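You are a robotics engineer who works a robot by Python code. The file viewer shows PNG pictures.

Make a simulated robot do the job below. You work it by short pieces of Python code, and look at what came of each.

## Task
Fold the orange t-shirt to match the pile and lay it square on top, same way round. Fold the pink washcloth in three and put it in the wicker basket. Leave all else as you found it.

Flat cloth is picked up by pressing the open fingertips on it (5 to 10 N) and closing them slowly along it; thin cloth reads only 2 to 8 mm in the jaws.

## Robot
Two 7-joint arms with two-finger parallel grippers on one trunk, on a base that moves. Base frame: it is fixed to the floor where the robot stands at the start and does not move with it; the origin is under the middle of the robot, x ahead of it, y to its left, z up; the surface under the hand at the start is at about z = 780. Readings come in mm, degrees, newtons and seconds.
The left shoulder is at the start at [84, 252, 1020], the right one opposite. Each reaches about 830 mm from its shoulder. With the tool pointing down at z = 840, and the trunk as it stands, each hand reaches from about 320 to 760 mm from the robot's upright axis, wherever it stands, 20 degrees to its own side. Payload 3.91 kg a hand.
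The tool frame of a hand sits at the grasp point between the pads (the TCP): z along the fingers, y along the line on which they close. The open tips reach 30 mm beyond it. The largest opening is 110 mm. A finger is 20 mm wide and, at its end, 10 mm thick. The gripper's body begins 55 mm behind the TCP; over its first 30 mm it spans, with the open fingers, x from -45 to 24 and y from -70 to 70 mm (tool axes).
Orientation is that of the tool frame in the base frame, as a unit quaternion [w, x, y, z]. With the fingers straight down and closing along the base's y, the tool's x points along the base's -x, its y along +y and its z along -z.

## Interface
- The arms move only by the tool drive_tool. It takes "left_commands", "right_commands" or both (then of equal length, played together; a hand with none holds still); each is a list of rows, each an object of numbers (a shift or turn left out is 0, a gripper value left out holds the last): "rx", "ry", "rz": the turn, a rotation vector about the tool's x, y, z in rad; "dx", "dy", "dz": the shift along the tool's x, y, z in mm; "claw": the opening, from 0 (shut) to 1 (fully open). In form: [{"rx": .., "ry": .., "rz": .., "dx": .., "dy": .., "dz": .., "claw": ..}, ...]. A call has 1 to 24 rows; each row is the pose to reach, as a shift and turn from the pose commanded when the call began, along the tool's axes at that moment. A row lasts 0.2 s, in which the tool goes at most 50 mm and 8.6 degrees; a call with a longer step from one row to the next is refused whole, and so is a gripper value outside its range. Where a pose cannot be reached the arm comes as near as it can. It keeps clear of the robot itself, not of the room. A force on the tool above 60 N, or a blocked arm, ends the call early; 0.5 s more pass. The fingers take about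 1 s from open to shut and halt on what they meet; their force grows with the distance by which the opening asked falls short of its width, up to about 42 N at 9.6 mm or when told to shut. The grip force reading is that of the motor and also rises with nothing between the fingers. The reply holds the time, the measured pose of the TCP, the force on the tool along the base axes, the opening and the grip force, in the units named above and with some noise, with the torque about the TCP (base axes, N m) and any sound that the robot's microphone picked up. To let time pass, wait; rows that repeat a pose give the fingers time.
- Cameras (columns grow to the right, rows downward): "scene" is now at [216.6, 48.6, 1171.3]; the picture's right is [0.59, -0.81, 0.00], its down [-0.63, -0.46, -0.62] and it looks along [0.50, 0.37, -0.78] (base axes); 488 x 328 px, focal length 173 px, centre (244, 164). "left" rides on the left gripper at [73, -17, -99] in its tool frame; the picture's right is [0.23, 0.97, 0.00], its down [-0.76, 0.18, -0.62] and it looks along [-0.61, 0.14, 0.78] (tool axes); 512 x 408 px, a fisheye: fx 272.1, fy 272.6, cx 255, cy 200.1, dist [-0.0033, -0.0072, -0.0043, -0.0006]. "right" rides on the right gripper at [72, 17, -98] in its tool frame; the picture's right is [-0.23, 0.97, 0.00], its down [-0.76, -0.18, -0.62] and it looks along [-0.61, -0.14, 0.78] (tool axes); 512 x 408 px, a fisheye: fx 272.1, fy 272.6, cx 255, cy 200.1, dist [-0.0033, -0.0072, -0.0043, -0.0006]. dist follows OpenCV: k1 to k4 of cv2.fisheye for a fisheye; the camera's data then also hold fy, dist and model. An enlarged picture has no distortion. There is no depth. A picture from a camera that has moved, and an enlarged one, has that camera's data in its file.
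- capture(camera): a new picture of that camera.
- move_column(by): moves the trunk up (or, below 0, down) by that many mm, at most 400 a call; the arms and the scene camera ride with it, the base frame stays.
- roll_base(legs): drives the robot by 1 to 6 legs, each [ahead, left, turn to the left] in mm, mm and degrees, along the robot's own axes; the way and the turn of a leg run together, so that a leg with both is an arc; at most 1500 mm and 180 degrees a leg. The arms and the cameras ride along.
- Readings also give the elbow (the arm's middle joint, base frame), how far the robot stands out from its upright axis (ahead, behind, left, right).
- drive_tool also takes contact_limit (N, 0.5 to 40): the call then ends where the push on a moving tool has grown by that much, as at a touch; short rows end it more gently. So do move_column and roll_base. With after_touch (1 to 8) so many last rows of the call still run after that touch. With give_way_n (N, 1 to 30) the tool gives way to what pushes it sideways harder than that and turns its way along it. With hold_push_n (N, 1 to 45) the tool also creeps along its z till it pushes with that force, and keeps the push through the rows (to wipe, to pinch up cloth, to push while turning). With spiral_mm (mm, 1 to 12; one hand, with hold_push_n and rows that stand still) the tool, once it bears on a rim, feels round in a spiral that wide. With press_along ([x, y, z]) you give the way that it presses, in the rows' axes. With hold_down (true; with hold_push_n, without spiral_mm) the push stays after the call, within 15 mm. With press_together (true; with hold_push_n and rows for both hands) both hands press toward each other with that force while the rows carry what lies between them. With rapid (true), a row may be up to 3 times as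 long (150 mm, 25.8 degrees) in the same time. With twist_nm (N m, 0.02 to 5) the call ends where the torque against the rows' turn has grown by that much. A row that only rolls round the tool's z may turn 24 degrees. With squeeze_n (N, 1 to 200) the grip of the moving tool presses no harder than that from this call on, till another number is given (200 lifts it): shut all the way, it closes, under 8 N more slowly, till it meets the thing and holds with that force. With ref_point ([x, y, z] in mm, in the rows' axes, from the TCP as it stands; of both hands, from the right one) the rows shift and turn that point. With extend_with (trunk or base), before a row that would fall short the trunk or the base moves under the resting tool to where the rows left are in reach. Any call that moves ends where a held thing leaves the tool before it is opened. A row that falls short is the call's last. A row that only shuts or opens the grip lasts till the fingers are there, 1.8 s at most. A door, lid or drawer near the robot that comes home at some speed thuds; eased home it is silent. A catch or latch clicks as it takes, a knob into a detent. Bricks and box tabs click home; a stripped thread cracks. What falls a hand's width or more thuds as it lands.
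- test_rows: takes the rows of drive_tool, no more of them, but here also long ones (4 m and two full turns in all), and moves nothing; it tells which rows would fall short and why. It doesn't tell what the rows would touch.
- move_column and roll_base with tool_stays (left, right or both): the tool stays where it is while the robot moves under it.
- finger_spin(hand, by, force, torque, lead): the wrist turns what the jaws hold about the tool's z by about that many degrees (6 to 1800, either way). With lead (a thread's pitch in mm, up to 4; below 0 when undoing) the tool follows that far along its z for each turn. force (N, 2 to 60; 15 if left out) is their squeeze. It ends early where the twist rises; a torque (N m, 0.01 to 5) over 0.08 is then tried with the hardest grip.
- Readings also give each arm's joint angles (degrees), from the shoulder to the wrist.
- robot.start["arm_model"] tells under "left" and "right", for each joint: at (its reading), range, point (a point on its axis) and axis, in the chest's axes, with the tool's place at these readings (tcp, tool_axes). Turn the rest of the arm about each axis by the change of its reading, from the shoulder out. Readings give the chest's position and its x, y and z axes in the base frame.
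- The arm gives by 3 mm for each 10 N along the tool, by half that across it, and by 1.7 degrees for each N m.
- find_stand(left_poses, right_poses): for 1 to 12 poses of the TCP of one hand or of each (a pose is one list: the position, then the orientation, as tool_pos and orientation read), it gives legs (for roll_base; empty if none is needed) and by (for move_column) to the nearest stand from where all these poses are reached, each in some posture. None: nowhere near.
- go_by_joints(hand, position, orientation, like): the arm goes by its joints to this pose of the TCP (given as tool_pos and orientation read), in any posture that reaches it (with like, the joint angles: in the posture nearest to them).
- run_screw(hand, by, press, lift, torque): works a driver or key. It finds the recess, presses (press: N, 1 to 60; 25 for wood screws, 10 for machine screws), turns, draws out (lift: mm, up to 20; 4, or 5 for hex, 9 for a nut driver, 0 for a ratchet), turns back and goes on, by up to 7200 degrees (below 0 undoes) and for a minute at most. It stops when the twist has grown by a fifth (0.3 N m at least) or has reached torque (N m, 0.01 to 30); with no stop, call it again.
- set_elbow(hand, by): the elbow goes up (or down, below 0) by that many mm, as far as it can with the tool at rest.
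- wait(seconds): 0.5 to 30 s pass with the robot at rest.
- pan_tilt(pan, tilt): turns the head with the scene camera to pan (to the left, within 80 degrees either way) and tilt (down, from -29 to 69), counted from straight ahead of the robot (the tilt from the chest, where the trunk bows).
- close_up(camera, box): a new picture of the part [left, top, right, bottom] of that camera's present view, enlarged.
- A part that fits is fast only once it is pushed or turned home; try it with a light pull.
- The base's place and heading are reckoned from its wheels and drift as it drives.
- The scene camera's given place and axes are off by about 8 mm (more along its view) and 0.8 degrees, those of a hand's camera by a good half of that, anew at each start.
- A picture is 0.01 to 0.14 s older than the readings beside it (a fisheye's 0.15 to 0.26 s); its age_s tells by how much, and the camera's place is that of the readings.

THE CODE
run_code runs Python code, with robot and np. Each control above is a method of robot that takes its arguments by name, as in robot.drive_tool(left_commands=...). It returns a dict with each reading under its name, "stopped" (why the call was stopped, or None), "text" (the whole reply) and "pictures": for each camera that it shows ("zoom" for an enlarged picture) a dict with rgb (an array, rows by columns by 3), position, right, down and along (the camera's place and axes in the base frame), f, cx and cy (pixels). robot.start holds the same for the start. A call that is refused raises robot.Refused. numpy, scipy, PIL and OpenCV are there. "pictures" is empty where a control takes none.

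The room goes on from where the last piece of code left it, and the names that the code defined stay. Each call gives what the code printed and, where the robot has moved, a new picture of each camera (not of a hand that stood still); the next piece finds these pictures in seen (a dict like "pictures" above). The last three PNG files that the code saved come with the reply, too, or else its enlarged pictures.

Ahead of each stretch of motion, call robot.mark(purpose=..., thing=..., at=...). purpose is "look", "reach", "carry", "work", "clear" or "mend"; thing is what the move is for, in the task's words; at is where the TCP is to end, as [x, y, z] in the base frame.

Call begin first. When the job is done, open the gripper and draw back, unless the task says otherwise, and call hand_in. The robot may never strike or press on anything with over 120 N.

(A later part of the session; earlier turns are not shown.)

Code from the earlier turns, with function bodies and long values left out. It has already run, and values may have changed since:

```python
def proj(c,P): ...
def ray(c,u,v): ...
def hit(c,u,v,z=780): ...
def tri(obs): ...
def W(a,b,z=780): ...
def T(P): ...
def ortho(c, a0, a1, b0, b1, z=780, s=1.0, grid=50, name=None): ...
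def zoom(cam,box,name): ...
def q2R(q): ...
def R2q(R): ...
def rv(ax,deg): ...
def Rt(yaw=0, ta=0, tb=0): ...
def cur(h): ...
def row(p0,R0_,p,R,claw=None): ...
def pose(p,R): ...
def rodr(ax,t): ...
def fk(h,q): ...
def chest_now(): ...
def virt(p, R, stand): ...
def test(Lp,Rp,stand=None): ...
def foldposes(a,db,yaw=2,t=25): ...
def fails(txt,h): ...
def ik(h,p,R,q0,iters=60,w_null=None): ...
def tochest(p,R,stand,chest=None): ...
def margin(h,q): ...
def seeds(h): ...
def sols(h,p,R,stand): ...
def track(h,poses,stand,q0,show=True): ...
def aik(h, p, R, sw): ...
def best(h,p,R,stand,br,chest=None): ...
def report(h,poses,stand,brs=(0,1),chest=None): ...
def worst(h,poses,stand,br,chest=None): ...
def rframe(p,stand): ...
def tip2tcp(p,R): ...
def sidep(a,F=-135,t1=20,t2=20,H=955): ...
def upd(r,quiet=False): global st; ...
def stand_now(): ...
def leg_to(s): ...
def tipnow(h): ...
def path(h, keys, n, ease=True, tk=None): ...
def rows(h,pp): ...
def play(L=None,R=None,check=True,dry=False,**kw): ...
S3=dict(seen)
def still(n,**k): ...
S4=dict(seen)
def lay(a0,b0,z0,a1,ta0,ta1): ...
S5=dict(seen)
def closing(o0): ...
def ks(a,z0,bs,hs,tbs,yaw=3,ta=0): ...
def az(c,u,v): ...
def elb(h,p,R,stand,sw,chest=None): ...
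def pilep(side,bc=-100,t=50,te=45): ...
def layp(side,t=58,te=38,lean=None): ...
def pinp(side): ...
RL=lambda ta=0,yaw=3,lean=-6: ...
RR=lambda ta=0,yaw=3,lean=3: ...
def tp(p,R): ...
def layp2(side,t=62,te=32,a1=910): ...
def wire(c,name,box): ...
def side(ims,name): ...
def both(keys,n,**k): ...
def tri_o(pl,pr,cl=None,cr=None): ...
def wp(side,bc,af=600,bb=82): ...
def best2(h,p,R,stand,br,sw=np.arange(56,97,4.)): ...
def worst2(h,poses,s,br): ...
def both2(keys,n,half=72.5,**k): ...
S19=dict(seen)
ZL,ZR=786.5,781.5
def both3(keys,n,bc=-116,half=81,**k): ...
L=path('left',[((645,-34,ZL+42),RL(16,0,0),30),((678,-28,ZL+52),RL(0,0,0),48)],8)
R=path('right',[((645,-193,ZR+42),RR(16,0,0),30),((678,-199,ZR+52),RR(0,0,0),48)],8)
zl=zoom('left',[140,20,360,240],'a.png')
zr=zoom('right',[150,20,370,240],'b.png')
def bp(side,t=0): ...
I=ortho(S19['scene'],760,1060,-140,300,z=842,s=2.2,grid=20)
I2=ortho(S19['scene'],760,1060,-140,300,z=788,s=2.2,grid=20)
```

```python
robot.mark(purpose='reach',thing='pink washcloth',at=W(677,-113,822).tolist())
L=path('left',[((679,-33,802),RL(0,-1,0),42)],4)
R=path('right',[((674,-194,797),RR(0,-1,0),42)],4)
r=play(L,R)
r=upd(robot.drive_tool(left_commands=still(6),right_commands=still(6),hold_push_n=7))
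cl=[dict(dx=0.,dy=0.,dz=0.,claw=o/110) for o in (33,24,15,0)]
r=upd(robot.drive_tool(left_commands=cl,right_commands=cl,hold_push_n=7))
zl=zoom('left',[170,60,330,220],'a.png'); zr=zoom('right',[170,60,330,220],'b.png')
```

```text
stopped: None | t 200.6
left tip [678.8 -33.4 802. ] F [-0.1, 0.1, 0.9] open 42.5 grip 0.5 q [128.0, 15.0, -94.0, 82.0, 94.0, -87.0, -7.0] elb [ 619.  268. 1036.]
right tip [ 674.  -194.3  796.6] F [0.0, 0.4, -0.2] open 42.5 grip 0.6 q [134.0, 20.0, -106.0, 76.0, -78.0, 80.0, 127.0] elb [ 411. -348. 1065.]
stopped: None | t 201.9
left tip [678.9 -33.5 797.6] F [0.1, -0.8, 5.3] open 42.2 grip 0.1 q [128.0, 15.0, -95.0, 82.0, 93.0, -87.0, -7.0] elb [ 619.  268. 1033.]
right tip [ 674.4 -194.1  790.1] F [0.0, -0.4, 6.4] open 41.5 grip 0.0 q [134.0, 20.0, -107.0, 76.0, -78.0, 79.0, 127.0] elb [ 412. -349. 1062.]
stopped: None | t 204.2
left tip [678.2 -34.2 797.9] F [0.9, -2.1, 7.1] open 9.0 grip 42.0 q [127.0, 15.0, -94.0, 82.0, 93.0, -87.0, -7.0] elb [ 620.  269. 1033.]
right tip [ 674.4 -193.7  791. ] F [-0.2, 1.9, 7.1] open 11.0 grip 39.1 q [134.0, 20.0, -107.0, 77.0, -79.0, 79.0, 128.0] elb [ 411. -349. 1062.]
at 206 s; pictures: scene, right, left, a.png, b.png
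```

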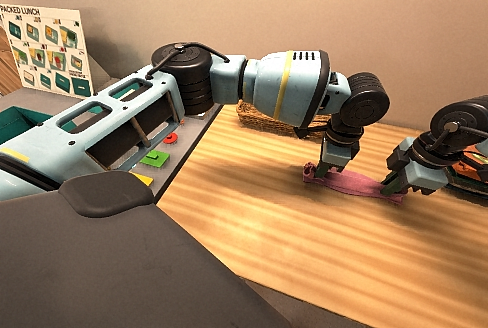

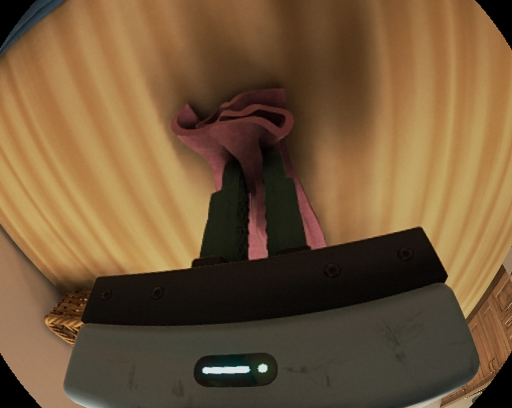

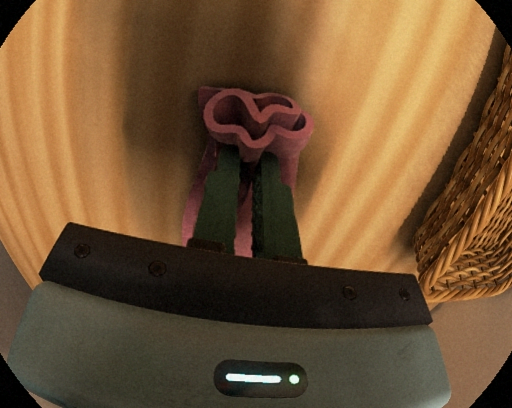

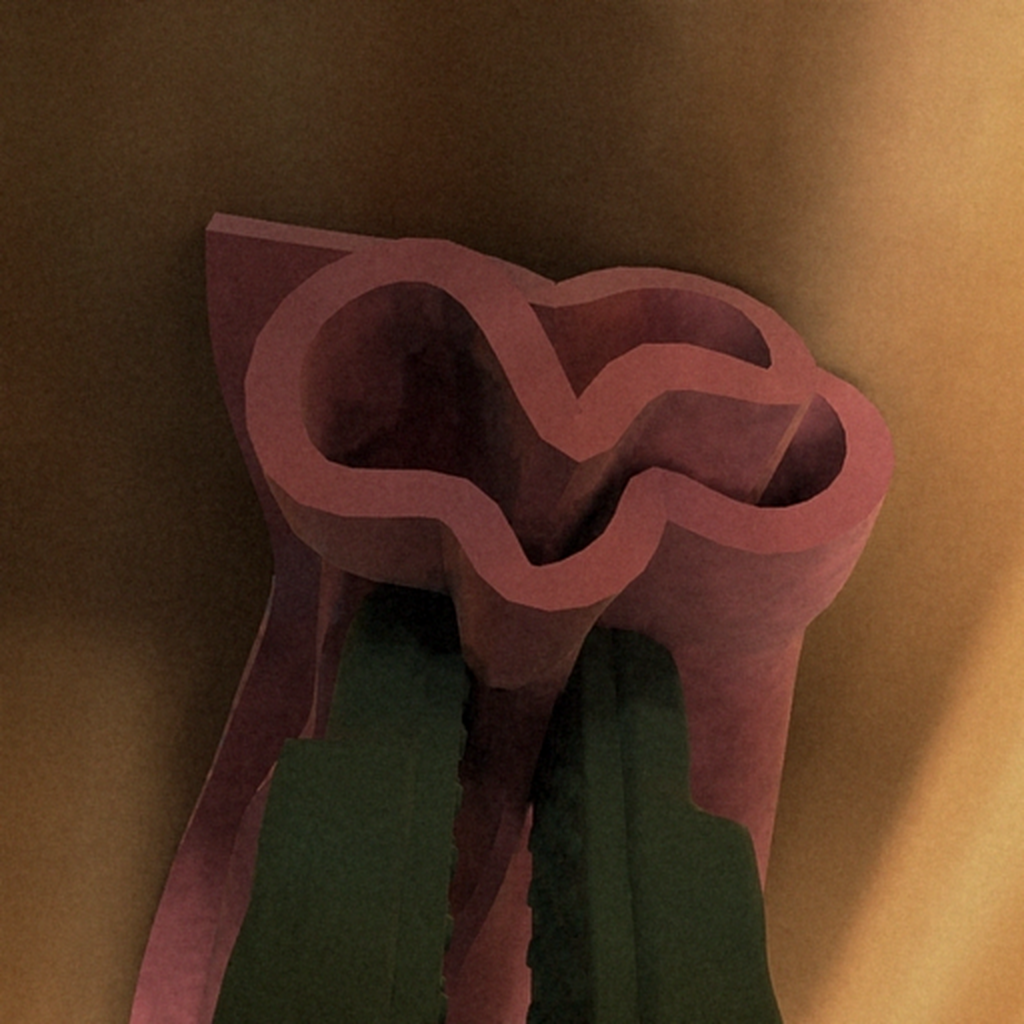

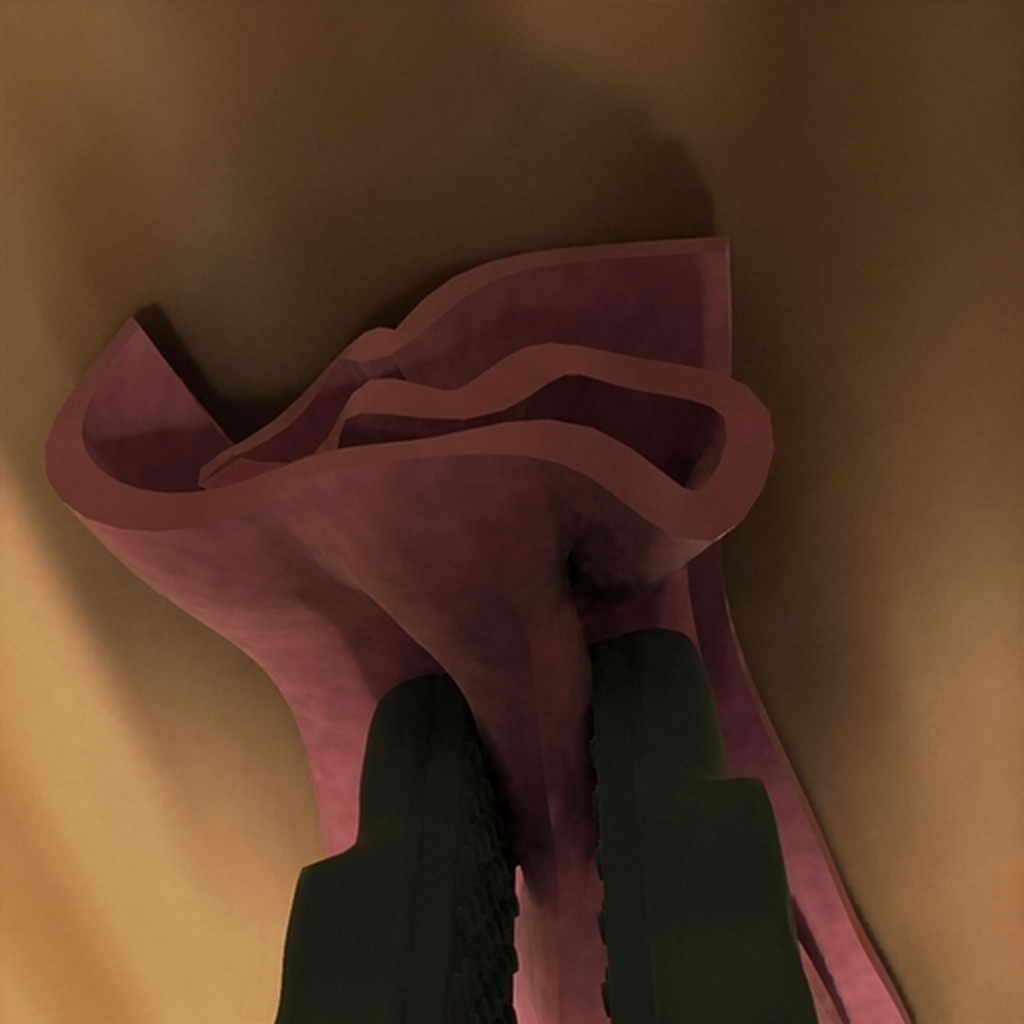

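```python
robot.mark(purpose='carry',thing='pink washcloth',at=W(880,80,830).tolist())
L=path('left',[((678,-33.5,832),RL(0,-1,0),None)],5)
R=path('right',[((674.4,-194.3,826),RR(0,-1,0),None)],5)
r=play(L,R)
zl=zoom('left',[170,60,330,220],'a.png'); zr=zoom('right',[170,60,330,220],'b.png'); zs=zoom('scene',[280,130,450,250],'c.png')
```

```text
stopped: None | t 207.8
left tip [678.7 -33.1 828.3] F [1.0, -1.3, 0.1] open 8.8 grip 41.1 q [130.0, 16.0, -92.0, 82.0, 95.0, -90.0, -6.0] elb [ 619.  269. 1047.]
right tip [ 674.6 -194.4  821.7] F [-0.9, 1.0, -0.5] open 10.8 grip 37.9 q [136.0, 20.0, -105.0, 75.0, -76.0, 83.0, 126.0] elb [ 410. -346. 1076.]
at 208 s; pictures: scene, right, left, a.png, b.png, c.png
```

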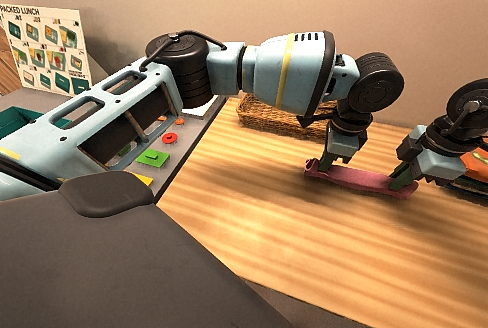

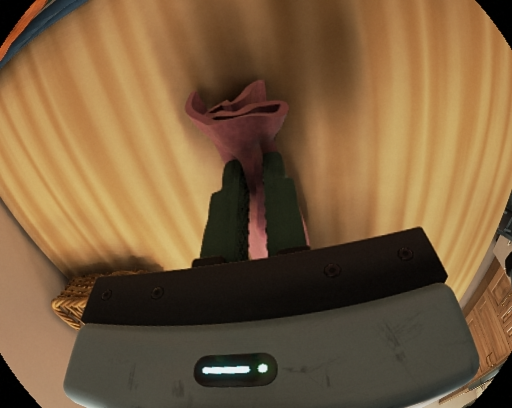

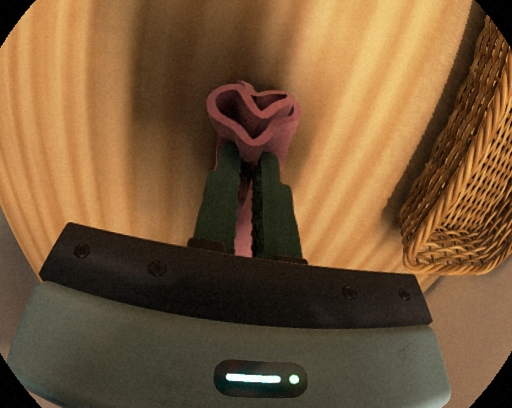

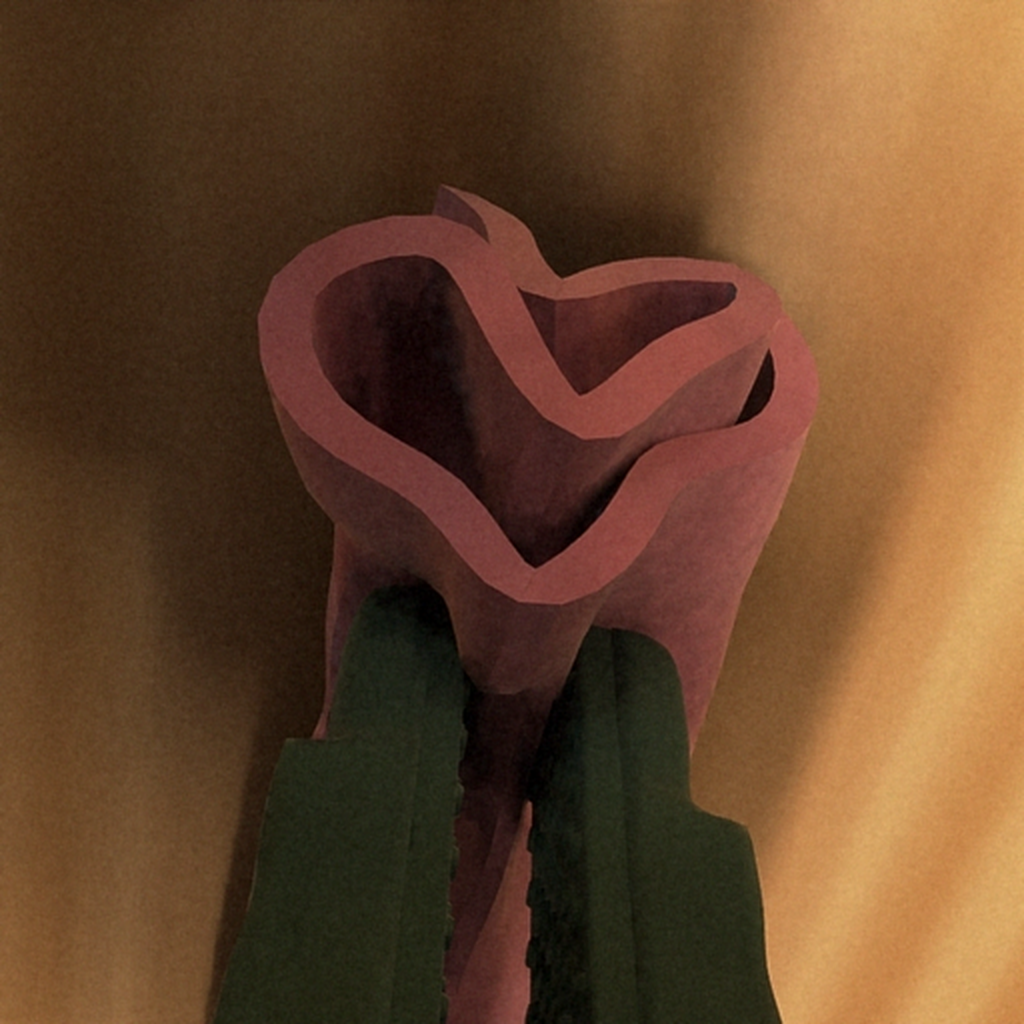

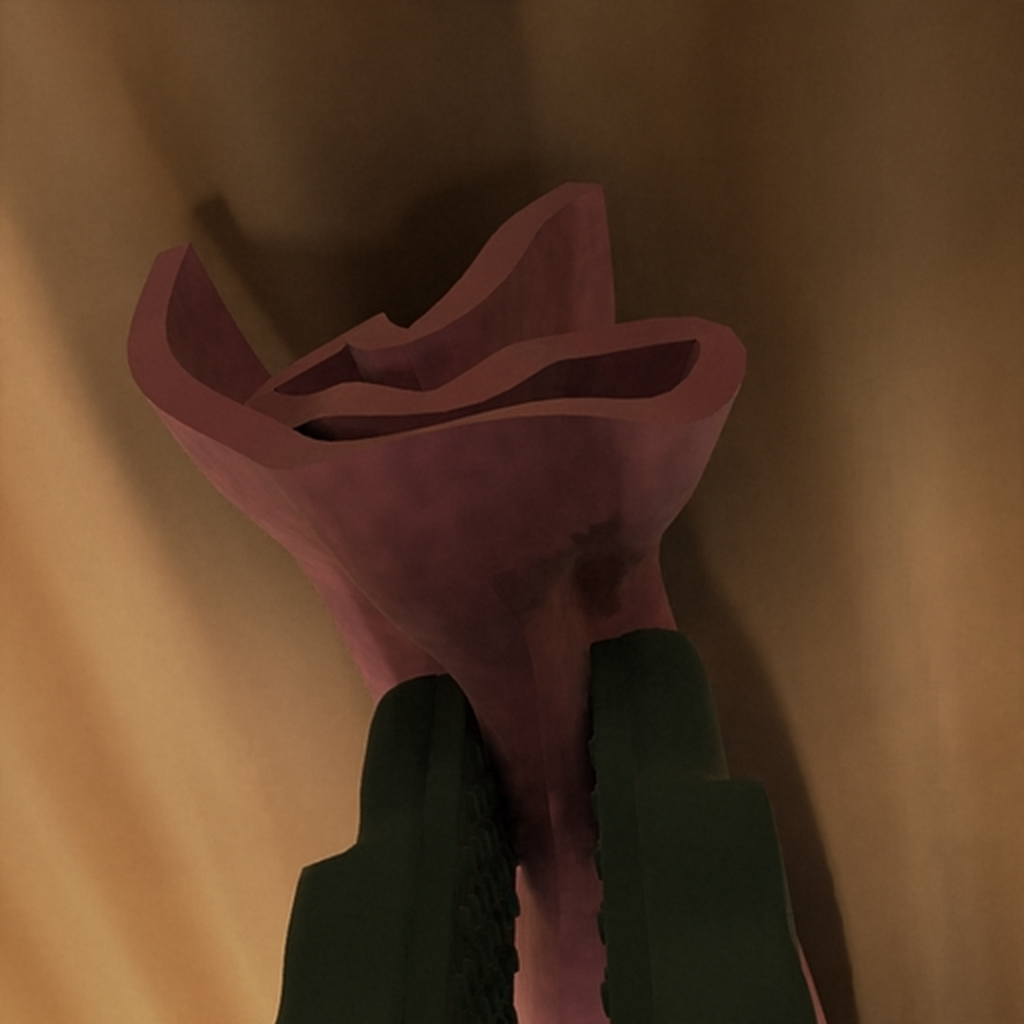

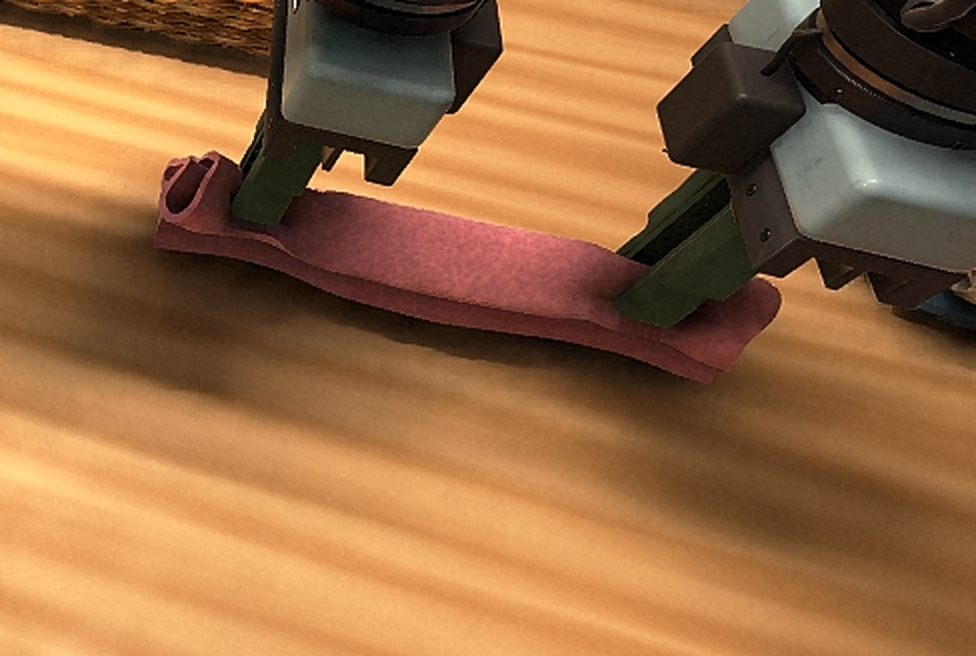

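```python
L=path('left',[((680,-33.5,905),RL(0,-3,0),None)],6)
R=path('right',[((671,-194.0,898.5),RR(0,-3,0),None)],6)
r=play(L,R)
r=upd(robot.roll_base(legs=[leg_to((224,0,8))],contact_limit=15)); print(stand_now())
```

```text
stopped: None | t 209.6
left tip [680.  -33.2 905.1] F [0.4, -1.1, -0.1] open 8.8 grip 41.3 q [136.0, 14.0, -88.0, 79.0, 100.0, -96.0, -10.0] elb [ 613.  265. 1085.]
right tip [ 671.5 -194.5  898.8] F [-0.8, 1.0, -0.3] open 10.8 grip 38.7 q [142.0, 20.0, -102.0, 74.0, -72.0, 90.0, 127.0] elb [ 402. -344. 1112.]
stopped: None | t 214.2
left tip [774.9 130.8 904.8] F [1.0, -0.6, 0.4] open 8.5 grip 40.4 q [136.0, 14.0, -88.0, 78.0, 100.0, -97.0, -11.0] elb [ 580.  365. 1085.]
right tip [839.3 -16.9 898.3] F [-1.2, 0.6, -0.4] open 10.5 grip 38.0 q [142.0, 20.0, -102.0, 74.0, -72.0, 90.0, 128.0] elb [ 667. -273. 1112.]
(np.float64(225.41610478760674), np.float64(-0.17234379215330614), np.float64(9.100000000000001))
at 214 s; pictures: scene, right, left
```

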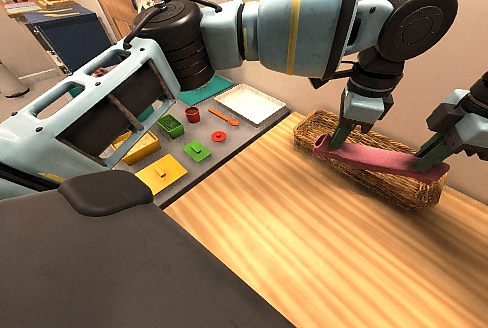

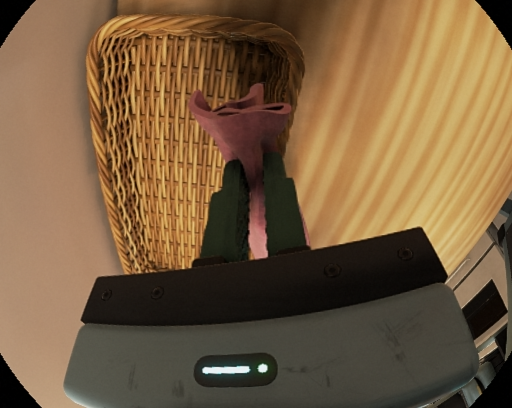

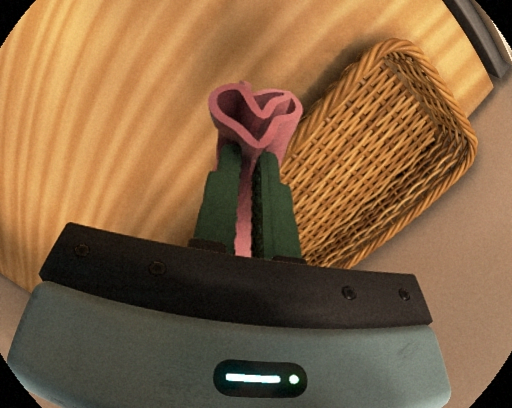

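```python
S23=dict(seen)
side([ortho(S23['left'],770,1000,90,290,z=792,s=2.6,grid=20),ortho(S23['right'],770,1000,-120,90,z=787,s=2.6,grid=20)],'a.png')
side([ortho(S23['left'],770,1000,90,290,z=845,s=2.6,grid=20),ortho(S23['right'],770,1000,-120,90,z=840,s=2.6,grid=20)],'b.png')
print(T(S23['left']['position']).round(),T(S23['right']['position']).round())
```

```text
[ 731.  190. 1034.] [ 854.  -90. 1026.]
at 214 s; pictures: a.png, b.png
```

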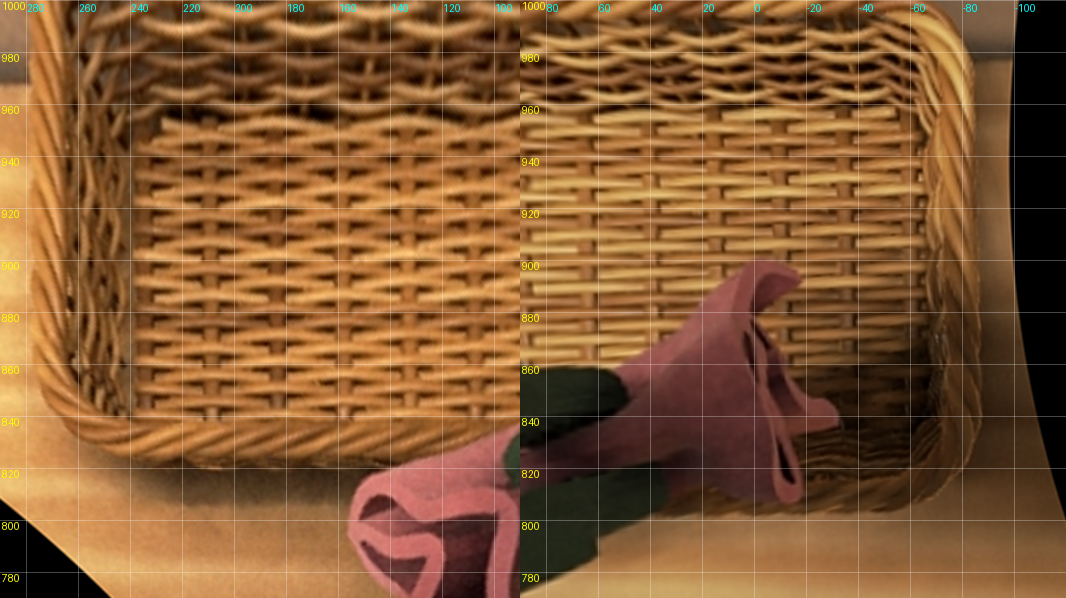

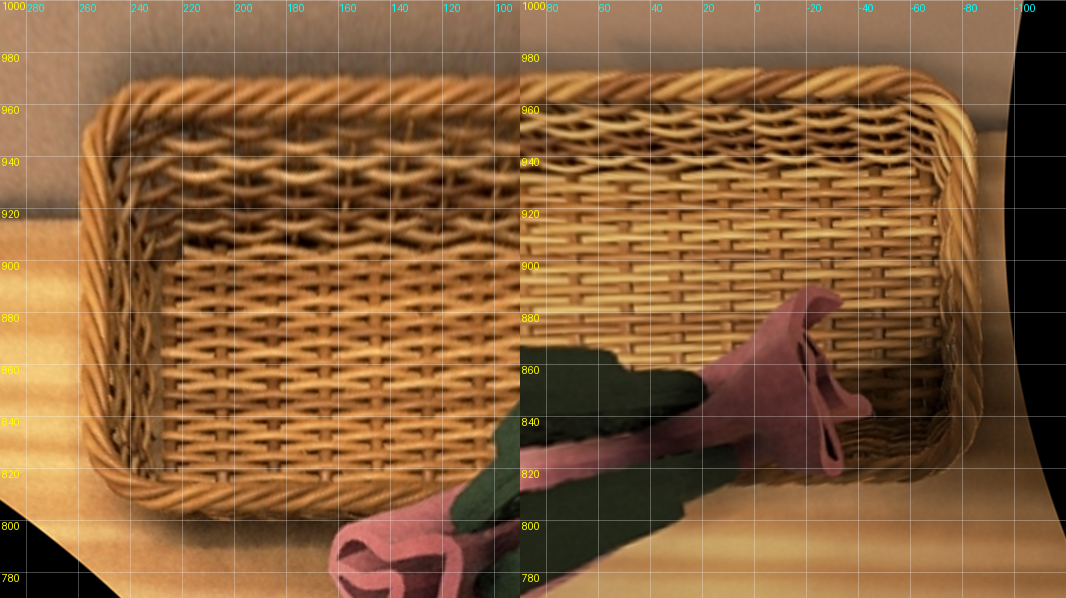

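```python
L,R=both3([(850,84,116,2),(860,88,80,2),(865,88,50,2),(877,88,32,2),(886,88,23,2)],18,bc=88,half=80.5) if False else (None,None)
def both4(keys,n,half=80.5,**k):
    L=path('left',[((a,b+half,ZL+h),RL(t,0,0),None) for a,b,h,t in keys],n,**k)
    R=path('right',[((a,b-half,ZR+h),RR(t,0,0),None) for a,b,h,t in keys],n,**k)
    return L,R
robot.mark(purpose='carry',thing='pink washcloth',at=W(886,88,835).tolist())
L,R=both4([(850,84,114,2),(860,88,80,2),(865,88,50,2),(877,88,33,2),(886,88,24,2)],20)
d=[np.linalg.norm((l[0]+30*l[1][:,2])-(r_[0]+30*r_[1][:,2])) for l,r_ in zip(L,R)]; print(np.round(d))
r=play(L,R,dry=True)
```

```text
[161. 160. 160. 160. 160. 160. 161. 161. 161. 161. 161. 161. 161. 161.
 161. 161. 161. 161. 161. 161.]
TEST: every row is in reach
at 214 s; pictures: scene
```

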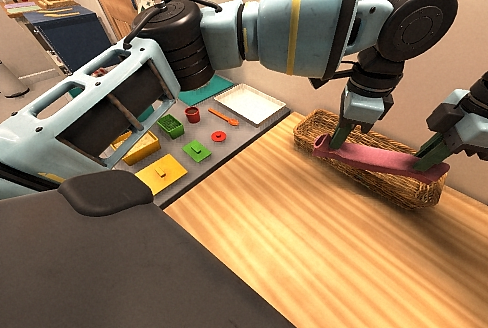

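```python
r=play(L,R)
zl=zoom('left',[150,40,350,240],'a.png'); zr=zoom('right',[150,40,350,240],'b.png')
```

```text
stopped: None | t 218.6
left tip [886.  168.6 811.8] F [-0.1, -1.6, 3.1] open 8.2 grip 39.0 q [126.0, 3.0, -91.0, 44.0, 91.0, -88.0, -58.0] elb [ 601.  303. 1029.]
right tip [885.6   8.3 807.4] F [-1.5, 0.3, 3.0] open 10.5 grip 37.5 q [133.0, 12.0, -106.0, 61.0, -77.0, 81.0, 145.0] elb [ 680. -227. 1061.]
at 219 s; pictures: scene, right, left, a.png, b.png
```

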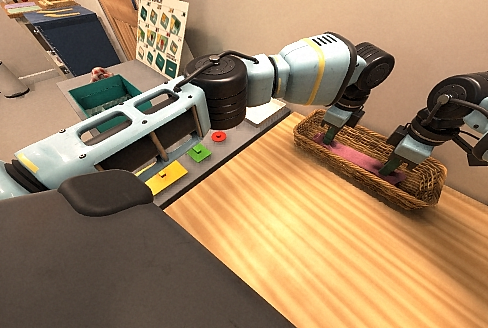

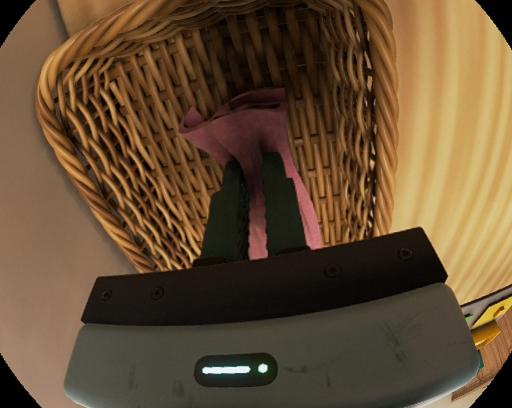

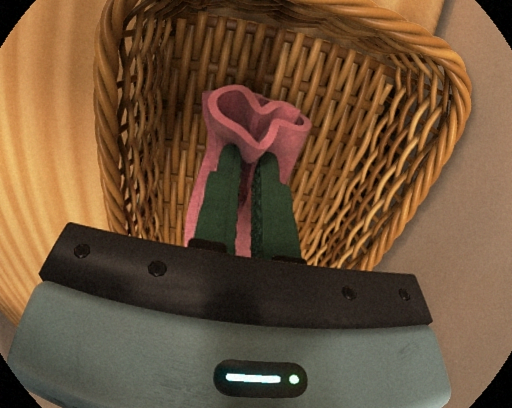

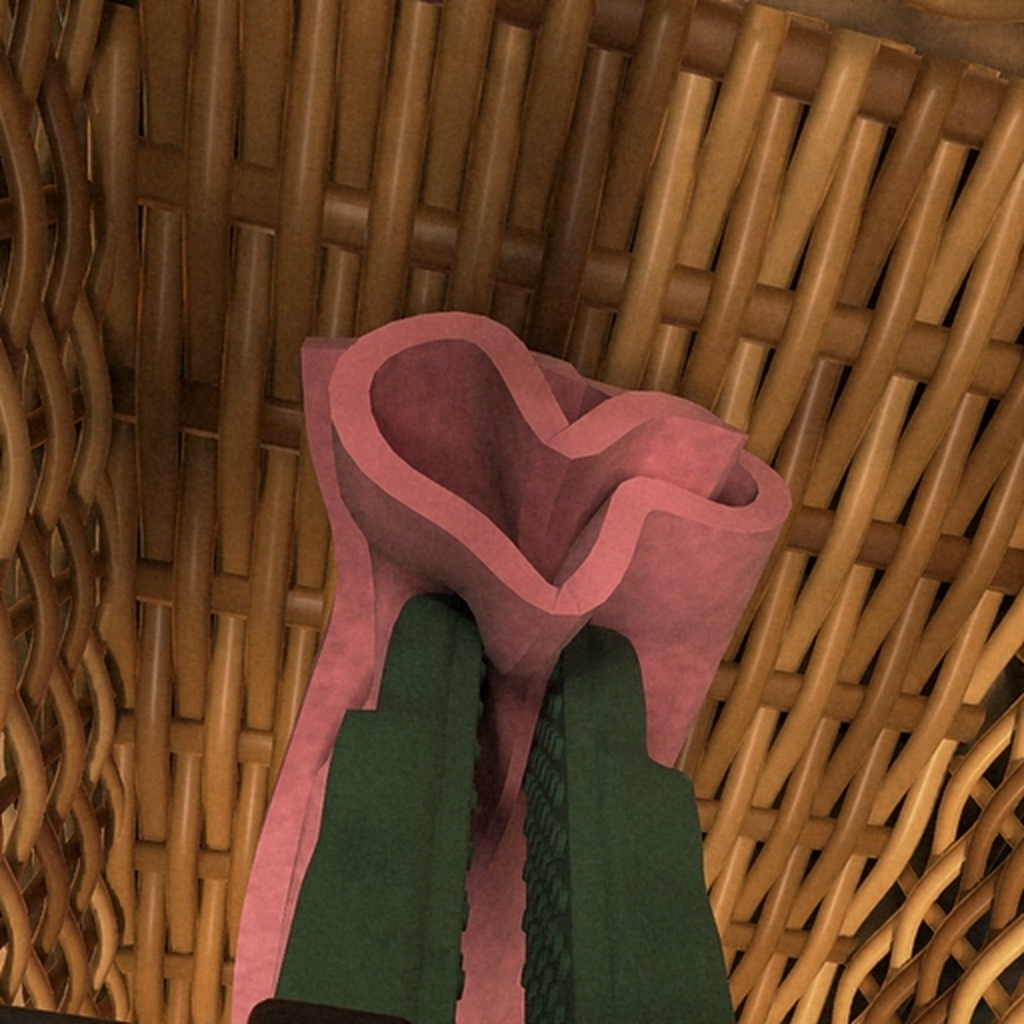

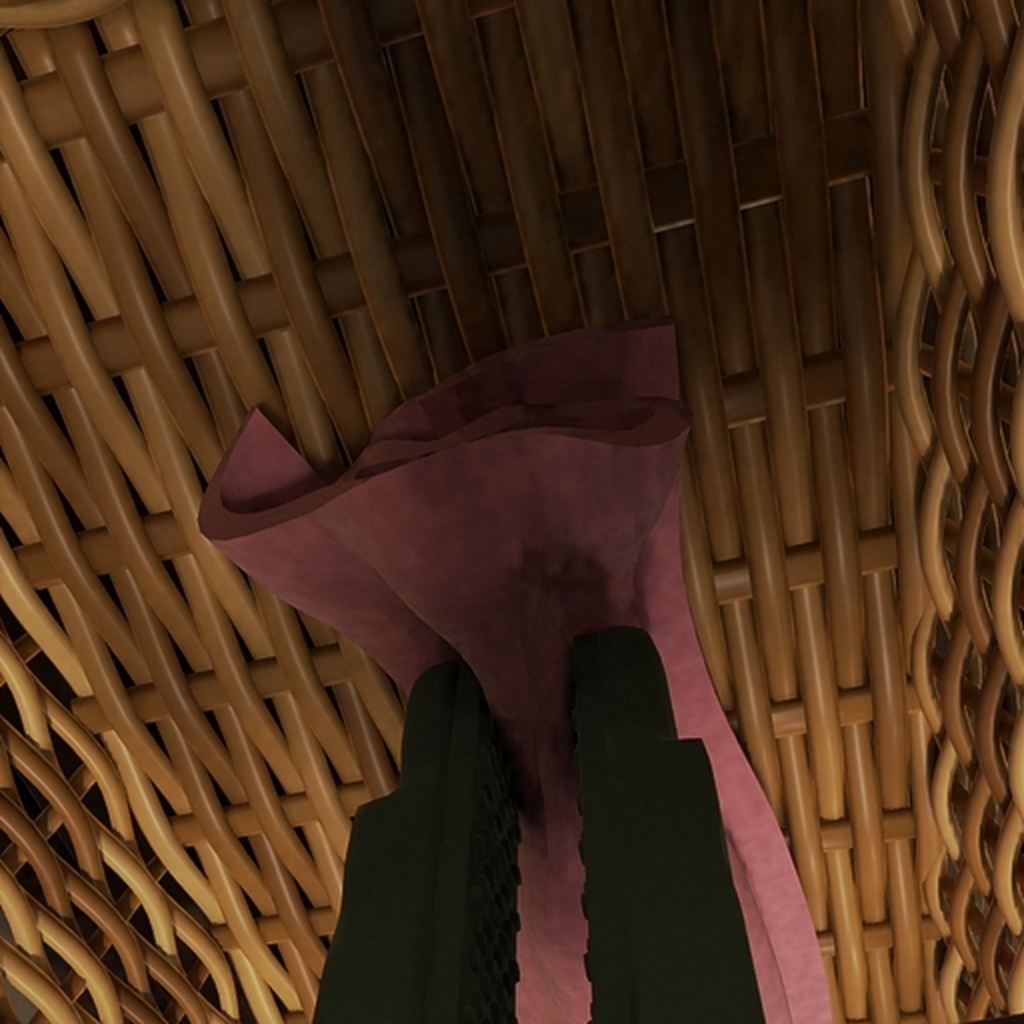

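```python
robot.mark(purpose='clear',thing='pink washcloth',at=W(800,88,960).tolist())
op=[dict(dx=0.,dy=0.,dz=0.,claw=o/110) for o in (20,30,41)]
r=upd(robot.drive_tool(left_commands=op,right_commands=op,hold_push_n=4))
L=path('left',[((885,168.5,845),RL(2,0,0),None),((868,170,890),RL(3,0,0),None)],8)
R=path('right',[((885,7.5,840),RR(2,0,0),None),((868,6,885),RR(3,0,0),None)],8)
r=play(L,R)
zl=zoom('left',[130,20,370,260],'a.png'); zr=zoom('right',[130,20,370,260],'b.png'); zs=zoom('scene',[280,95,460,225],'c.png')
```

```text
stopped: None | t 233.7
left tip [885.7 168.7 810.9] F [-0.2, -0.7, 0.7] open 41.2 grip 0.0 q [126.0, 4.0, -91.0, 44.0, 91.0, -88.0, -58.0] elb [ 601.  306. 1028.]
right tip [885.6   7.8 799.1] F [-0.1, 0.6, 3.8] open 40.5 grip 0.0 q [133.0, 12.0, -106.0, 61.0, -78.0, 80.0, 146.0] elb [ 680. -227. 1058.]
stopped: None | t 236.5
left tip [868.4 170.2 889.7] F [-0.2, -0.2, -0.1] open 41.2 grip 0.0 q [132.0, 7.0, -87.0, 52.0, 92.0, -95.0, -54.0] elb [ 594.  326. 1066.]
right tip [868.2   6.8 883.7] F [-0.1, 0.2, -0.1] open 40.5 grip 0.1 q [140.0, 14.0, -103.0, 66.0, -75.0, 87.0, 148.0] elb [ 672. -239. 1103.]
at 237 s; pictures: scene, right, left, a.png, b.png, c.png
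```

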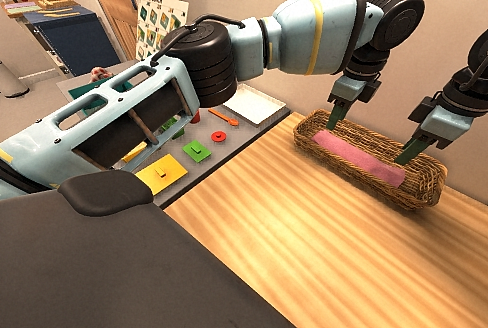

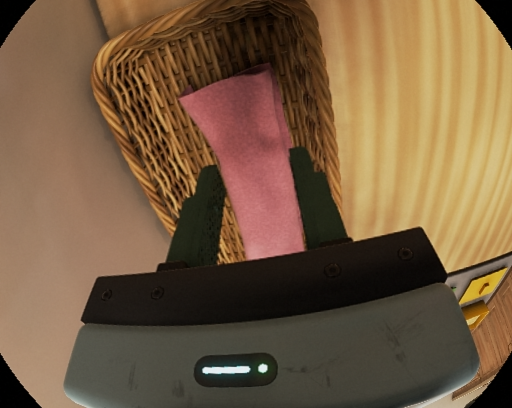

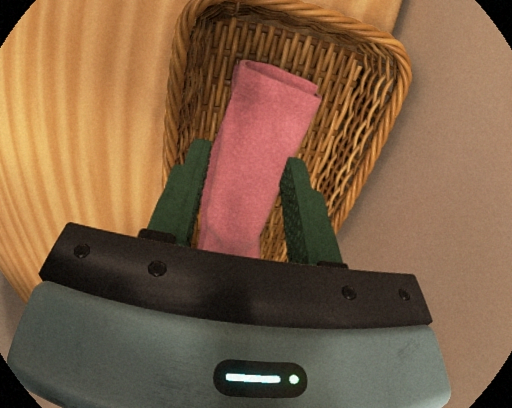

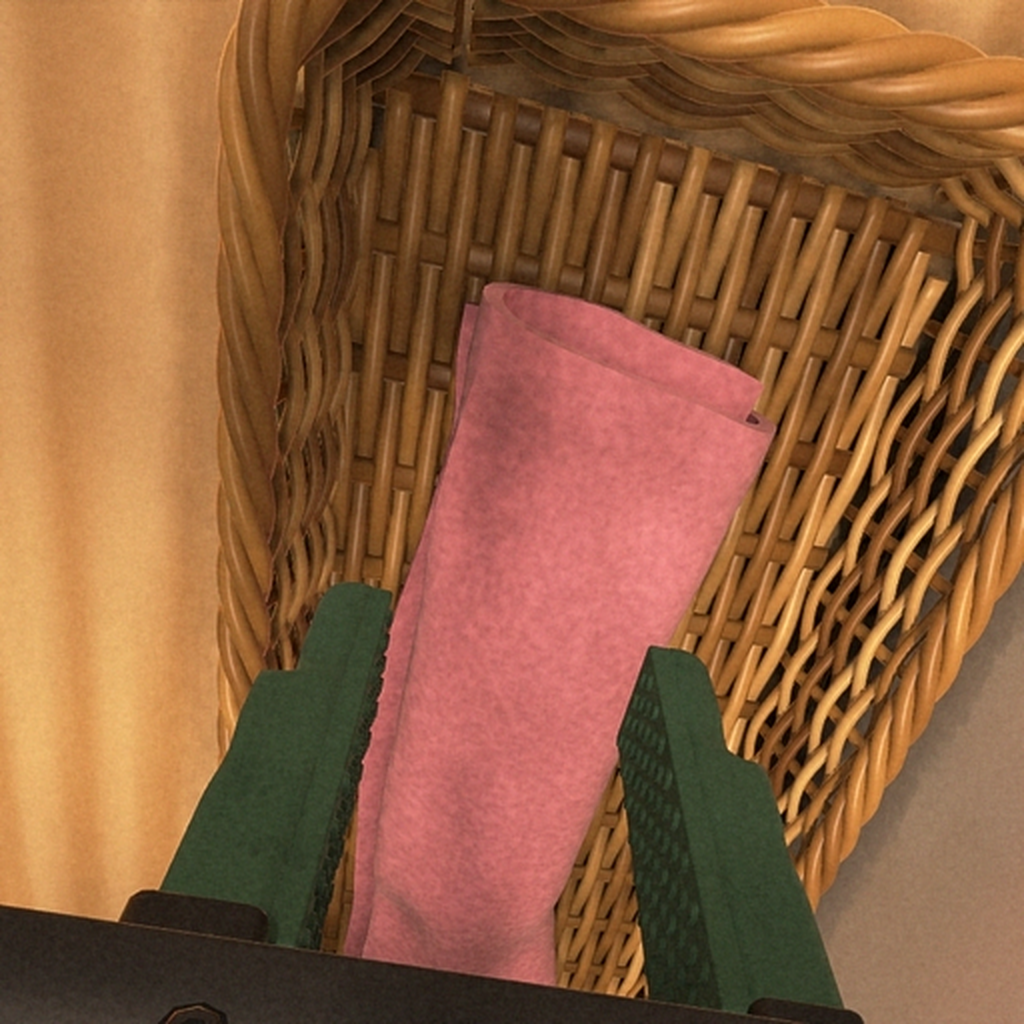

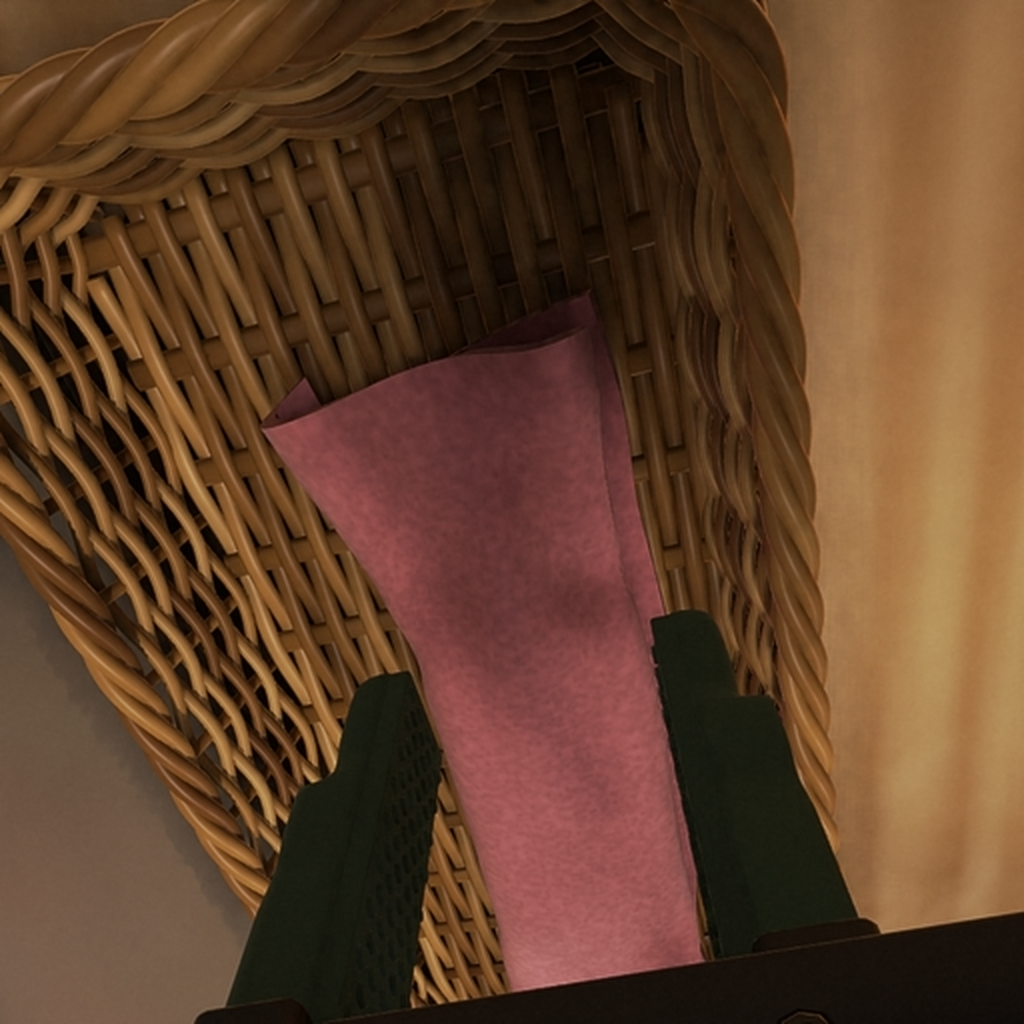

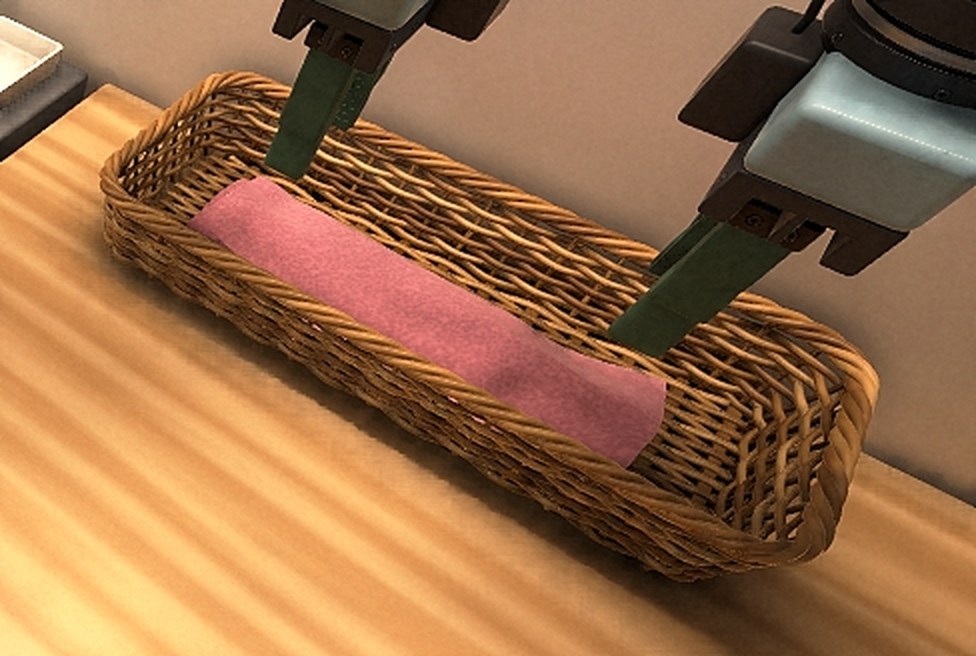

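```python
S24=dict(seen)
side([ortho(S24['left'],790,990,60,270,z=808,s=2.6,grid=20),ortho(S24['right'],790,990,-100,110,z=803,s=2.6,grid=20)],'a.png')
L=path('left',[((760,215,960),RL(0,0,0),110)],9)
R=path('right',[((760,-35,955),RR(0,-8,0),110)],9)
r=play(L,R)
robot.mark(purpose='look',thing='orange t-shirt',at=W(760,-35,985).tolist())
r=upd(robot.pan_tilt(pan=-35,tilt=42),True)
c=robot.capture(camera='scene')['pictures']['scene']; uv=proj(c,W(820,-417,850)); print(uv)
u,v=uv; zs=zoom('scene',[int(max(0,u-55)),int(max(0,v-40)),int(min(488,u+55)),int(min(328,v+40))],'b.png')
```

```text
stopped: None | t 238.8
left tip [760.8 215.  960.9] F [0.3, -0.5, 0.2] open 110.0 grip 0.1 q [139.0, 26.0, -84.0, 83.0, 102.0, -104.0, -40.0] elb [ 549.  425. 1102.]
right tip [760.  -35.4 955.8] F [-0.2, 0.0, -0.2] open 109.8 grip 0.1 q [151.0, 28.0, -100.0, 93.0, -67.0, 92.0, 170.0] elb [ 643. -319. 1153.]
[302.26567968 138.61209285]
at 241 s; pictures: scene, right, left, a.png, b.png
```

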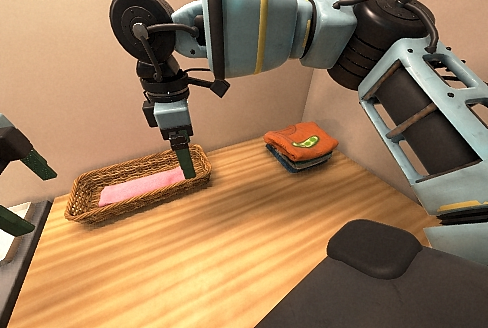

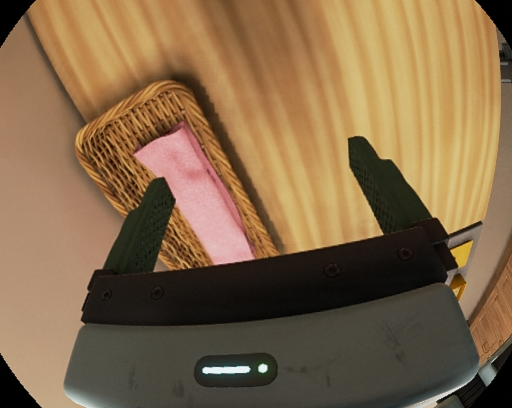

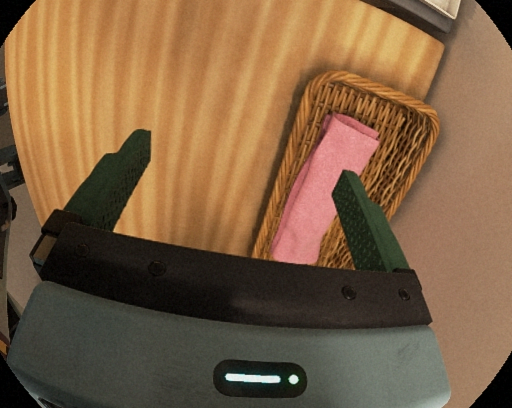

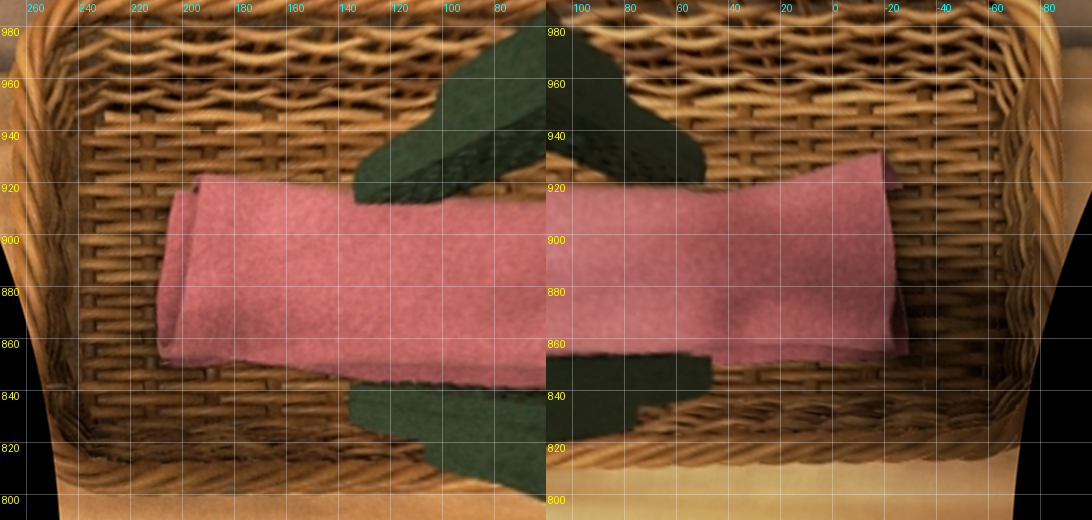

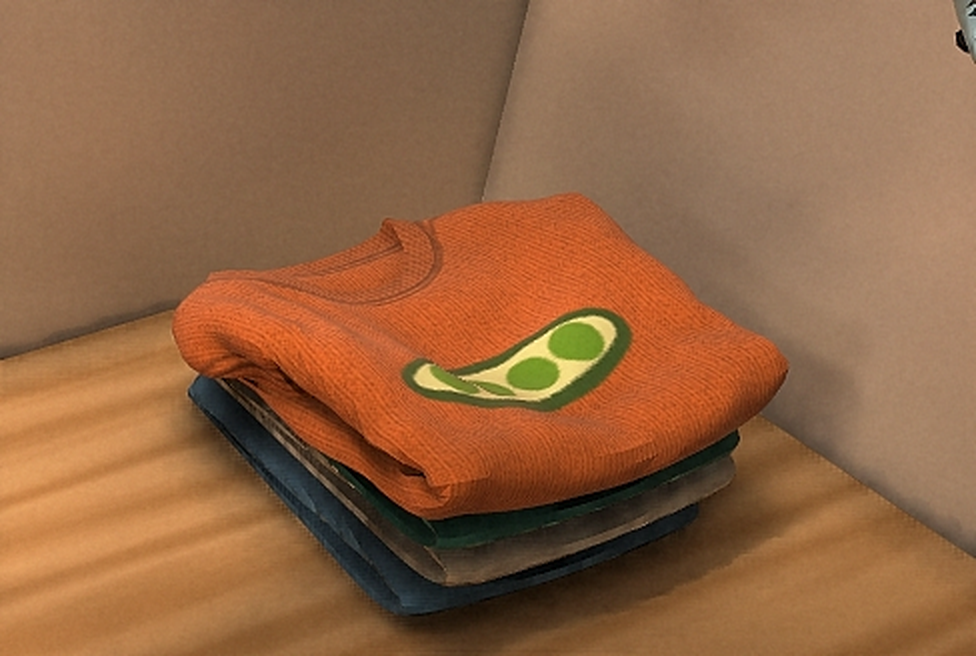

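Request:
hand_in()

```text
Handed in.
```

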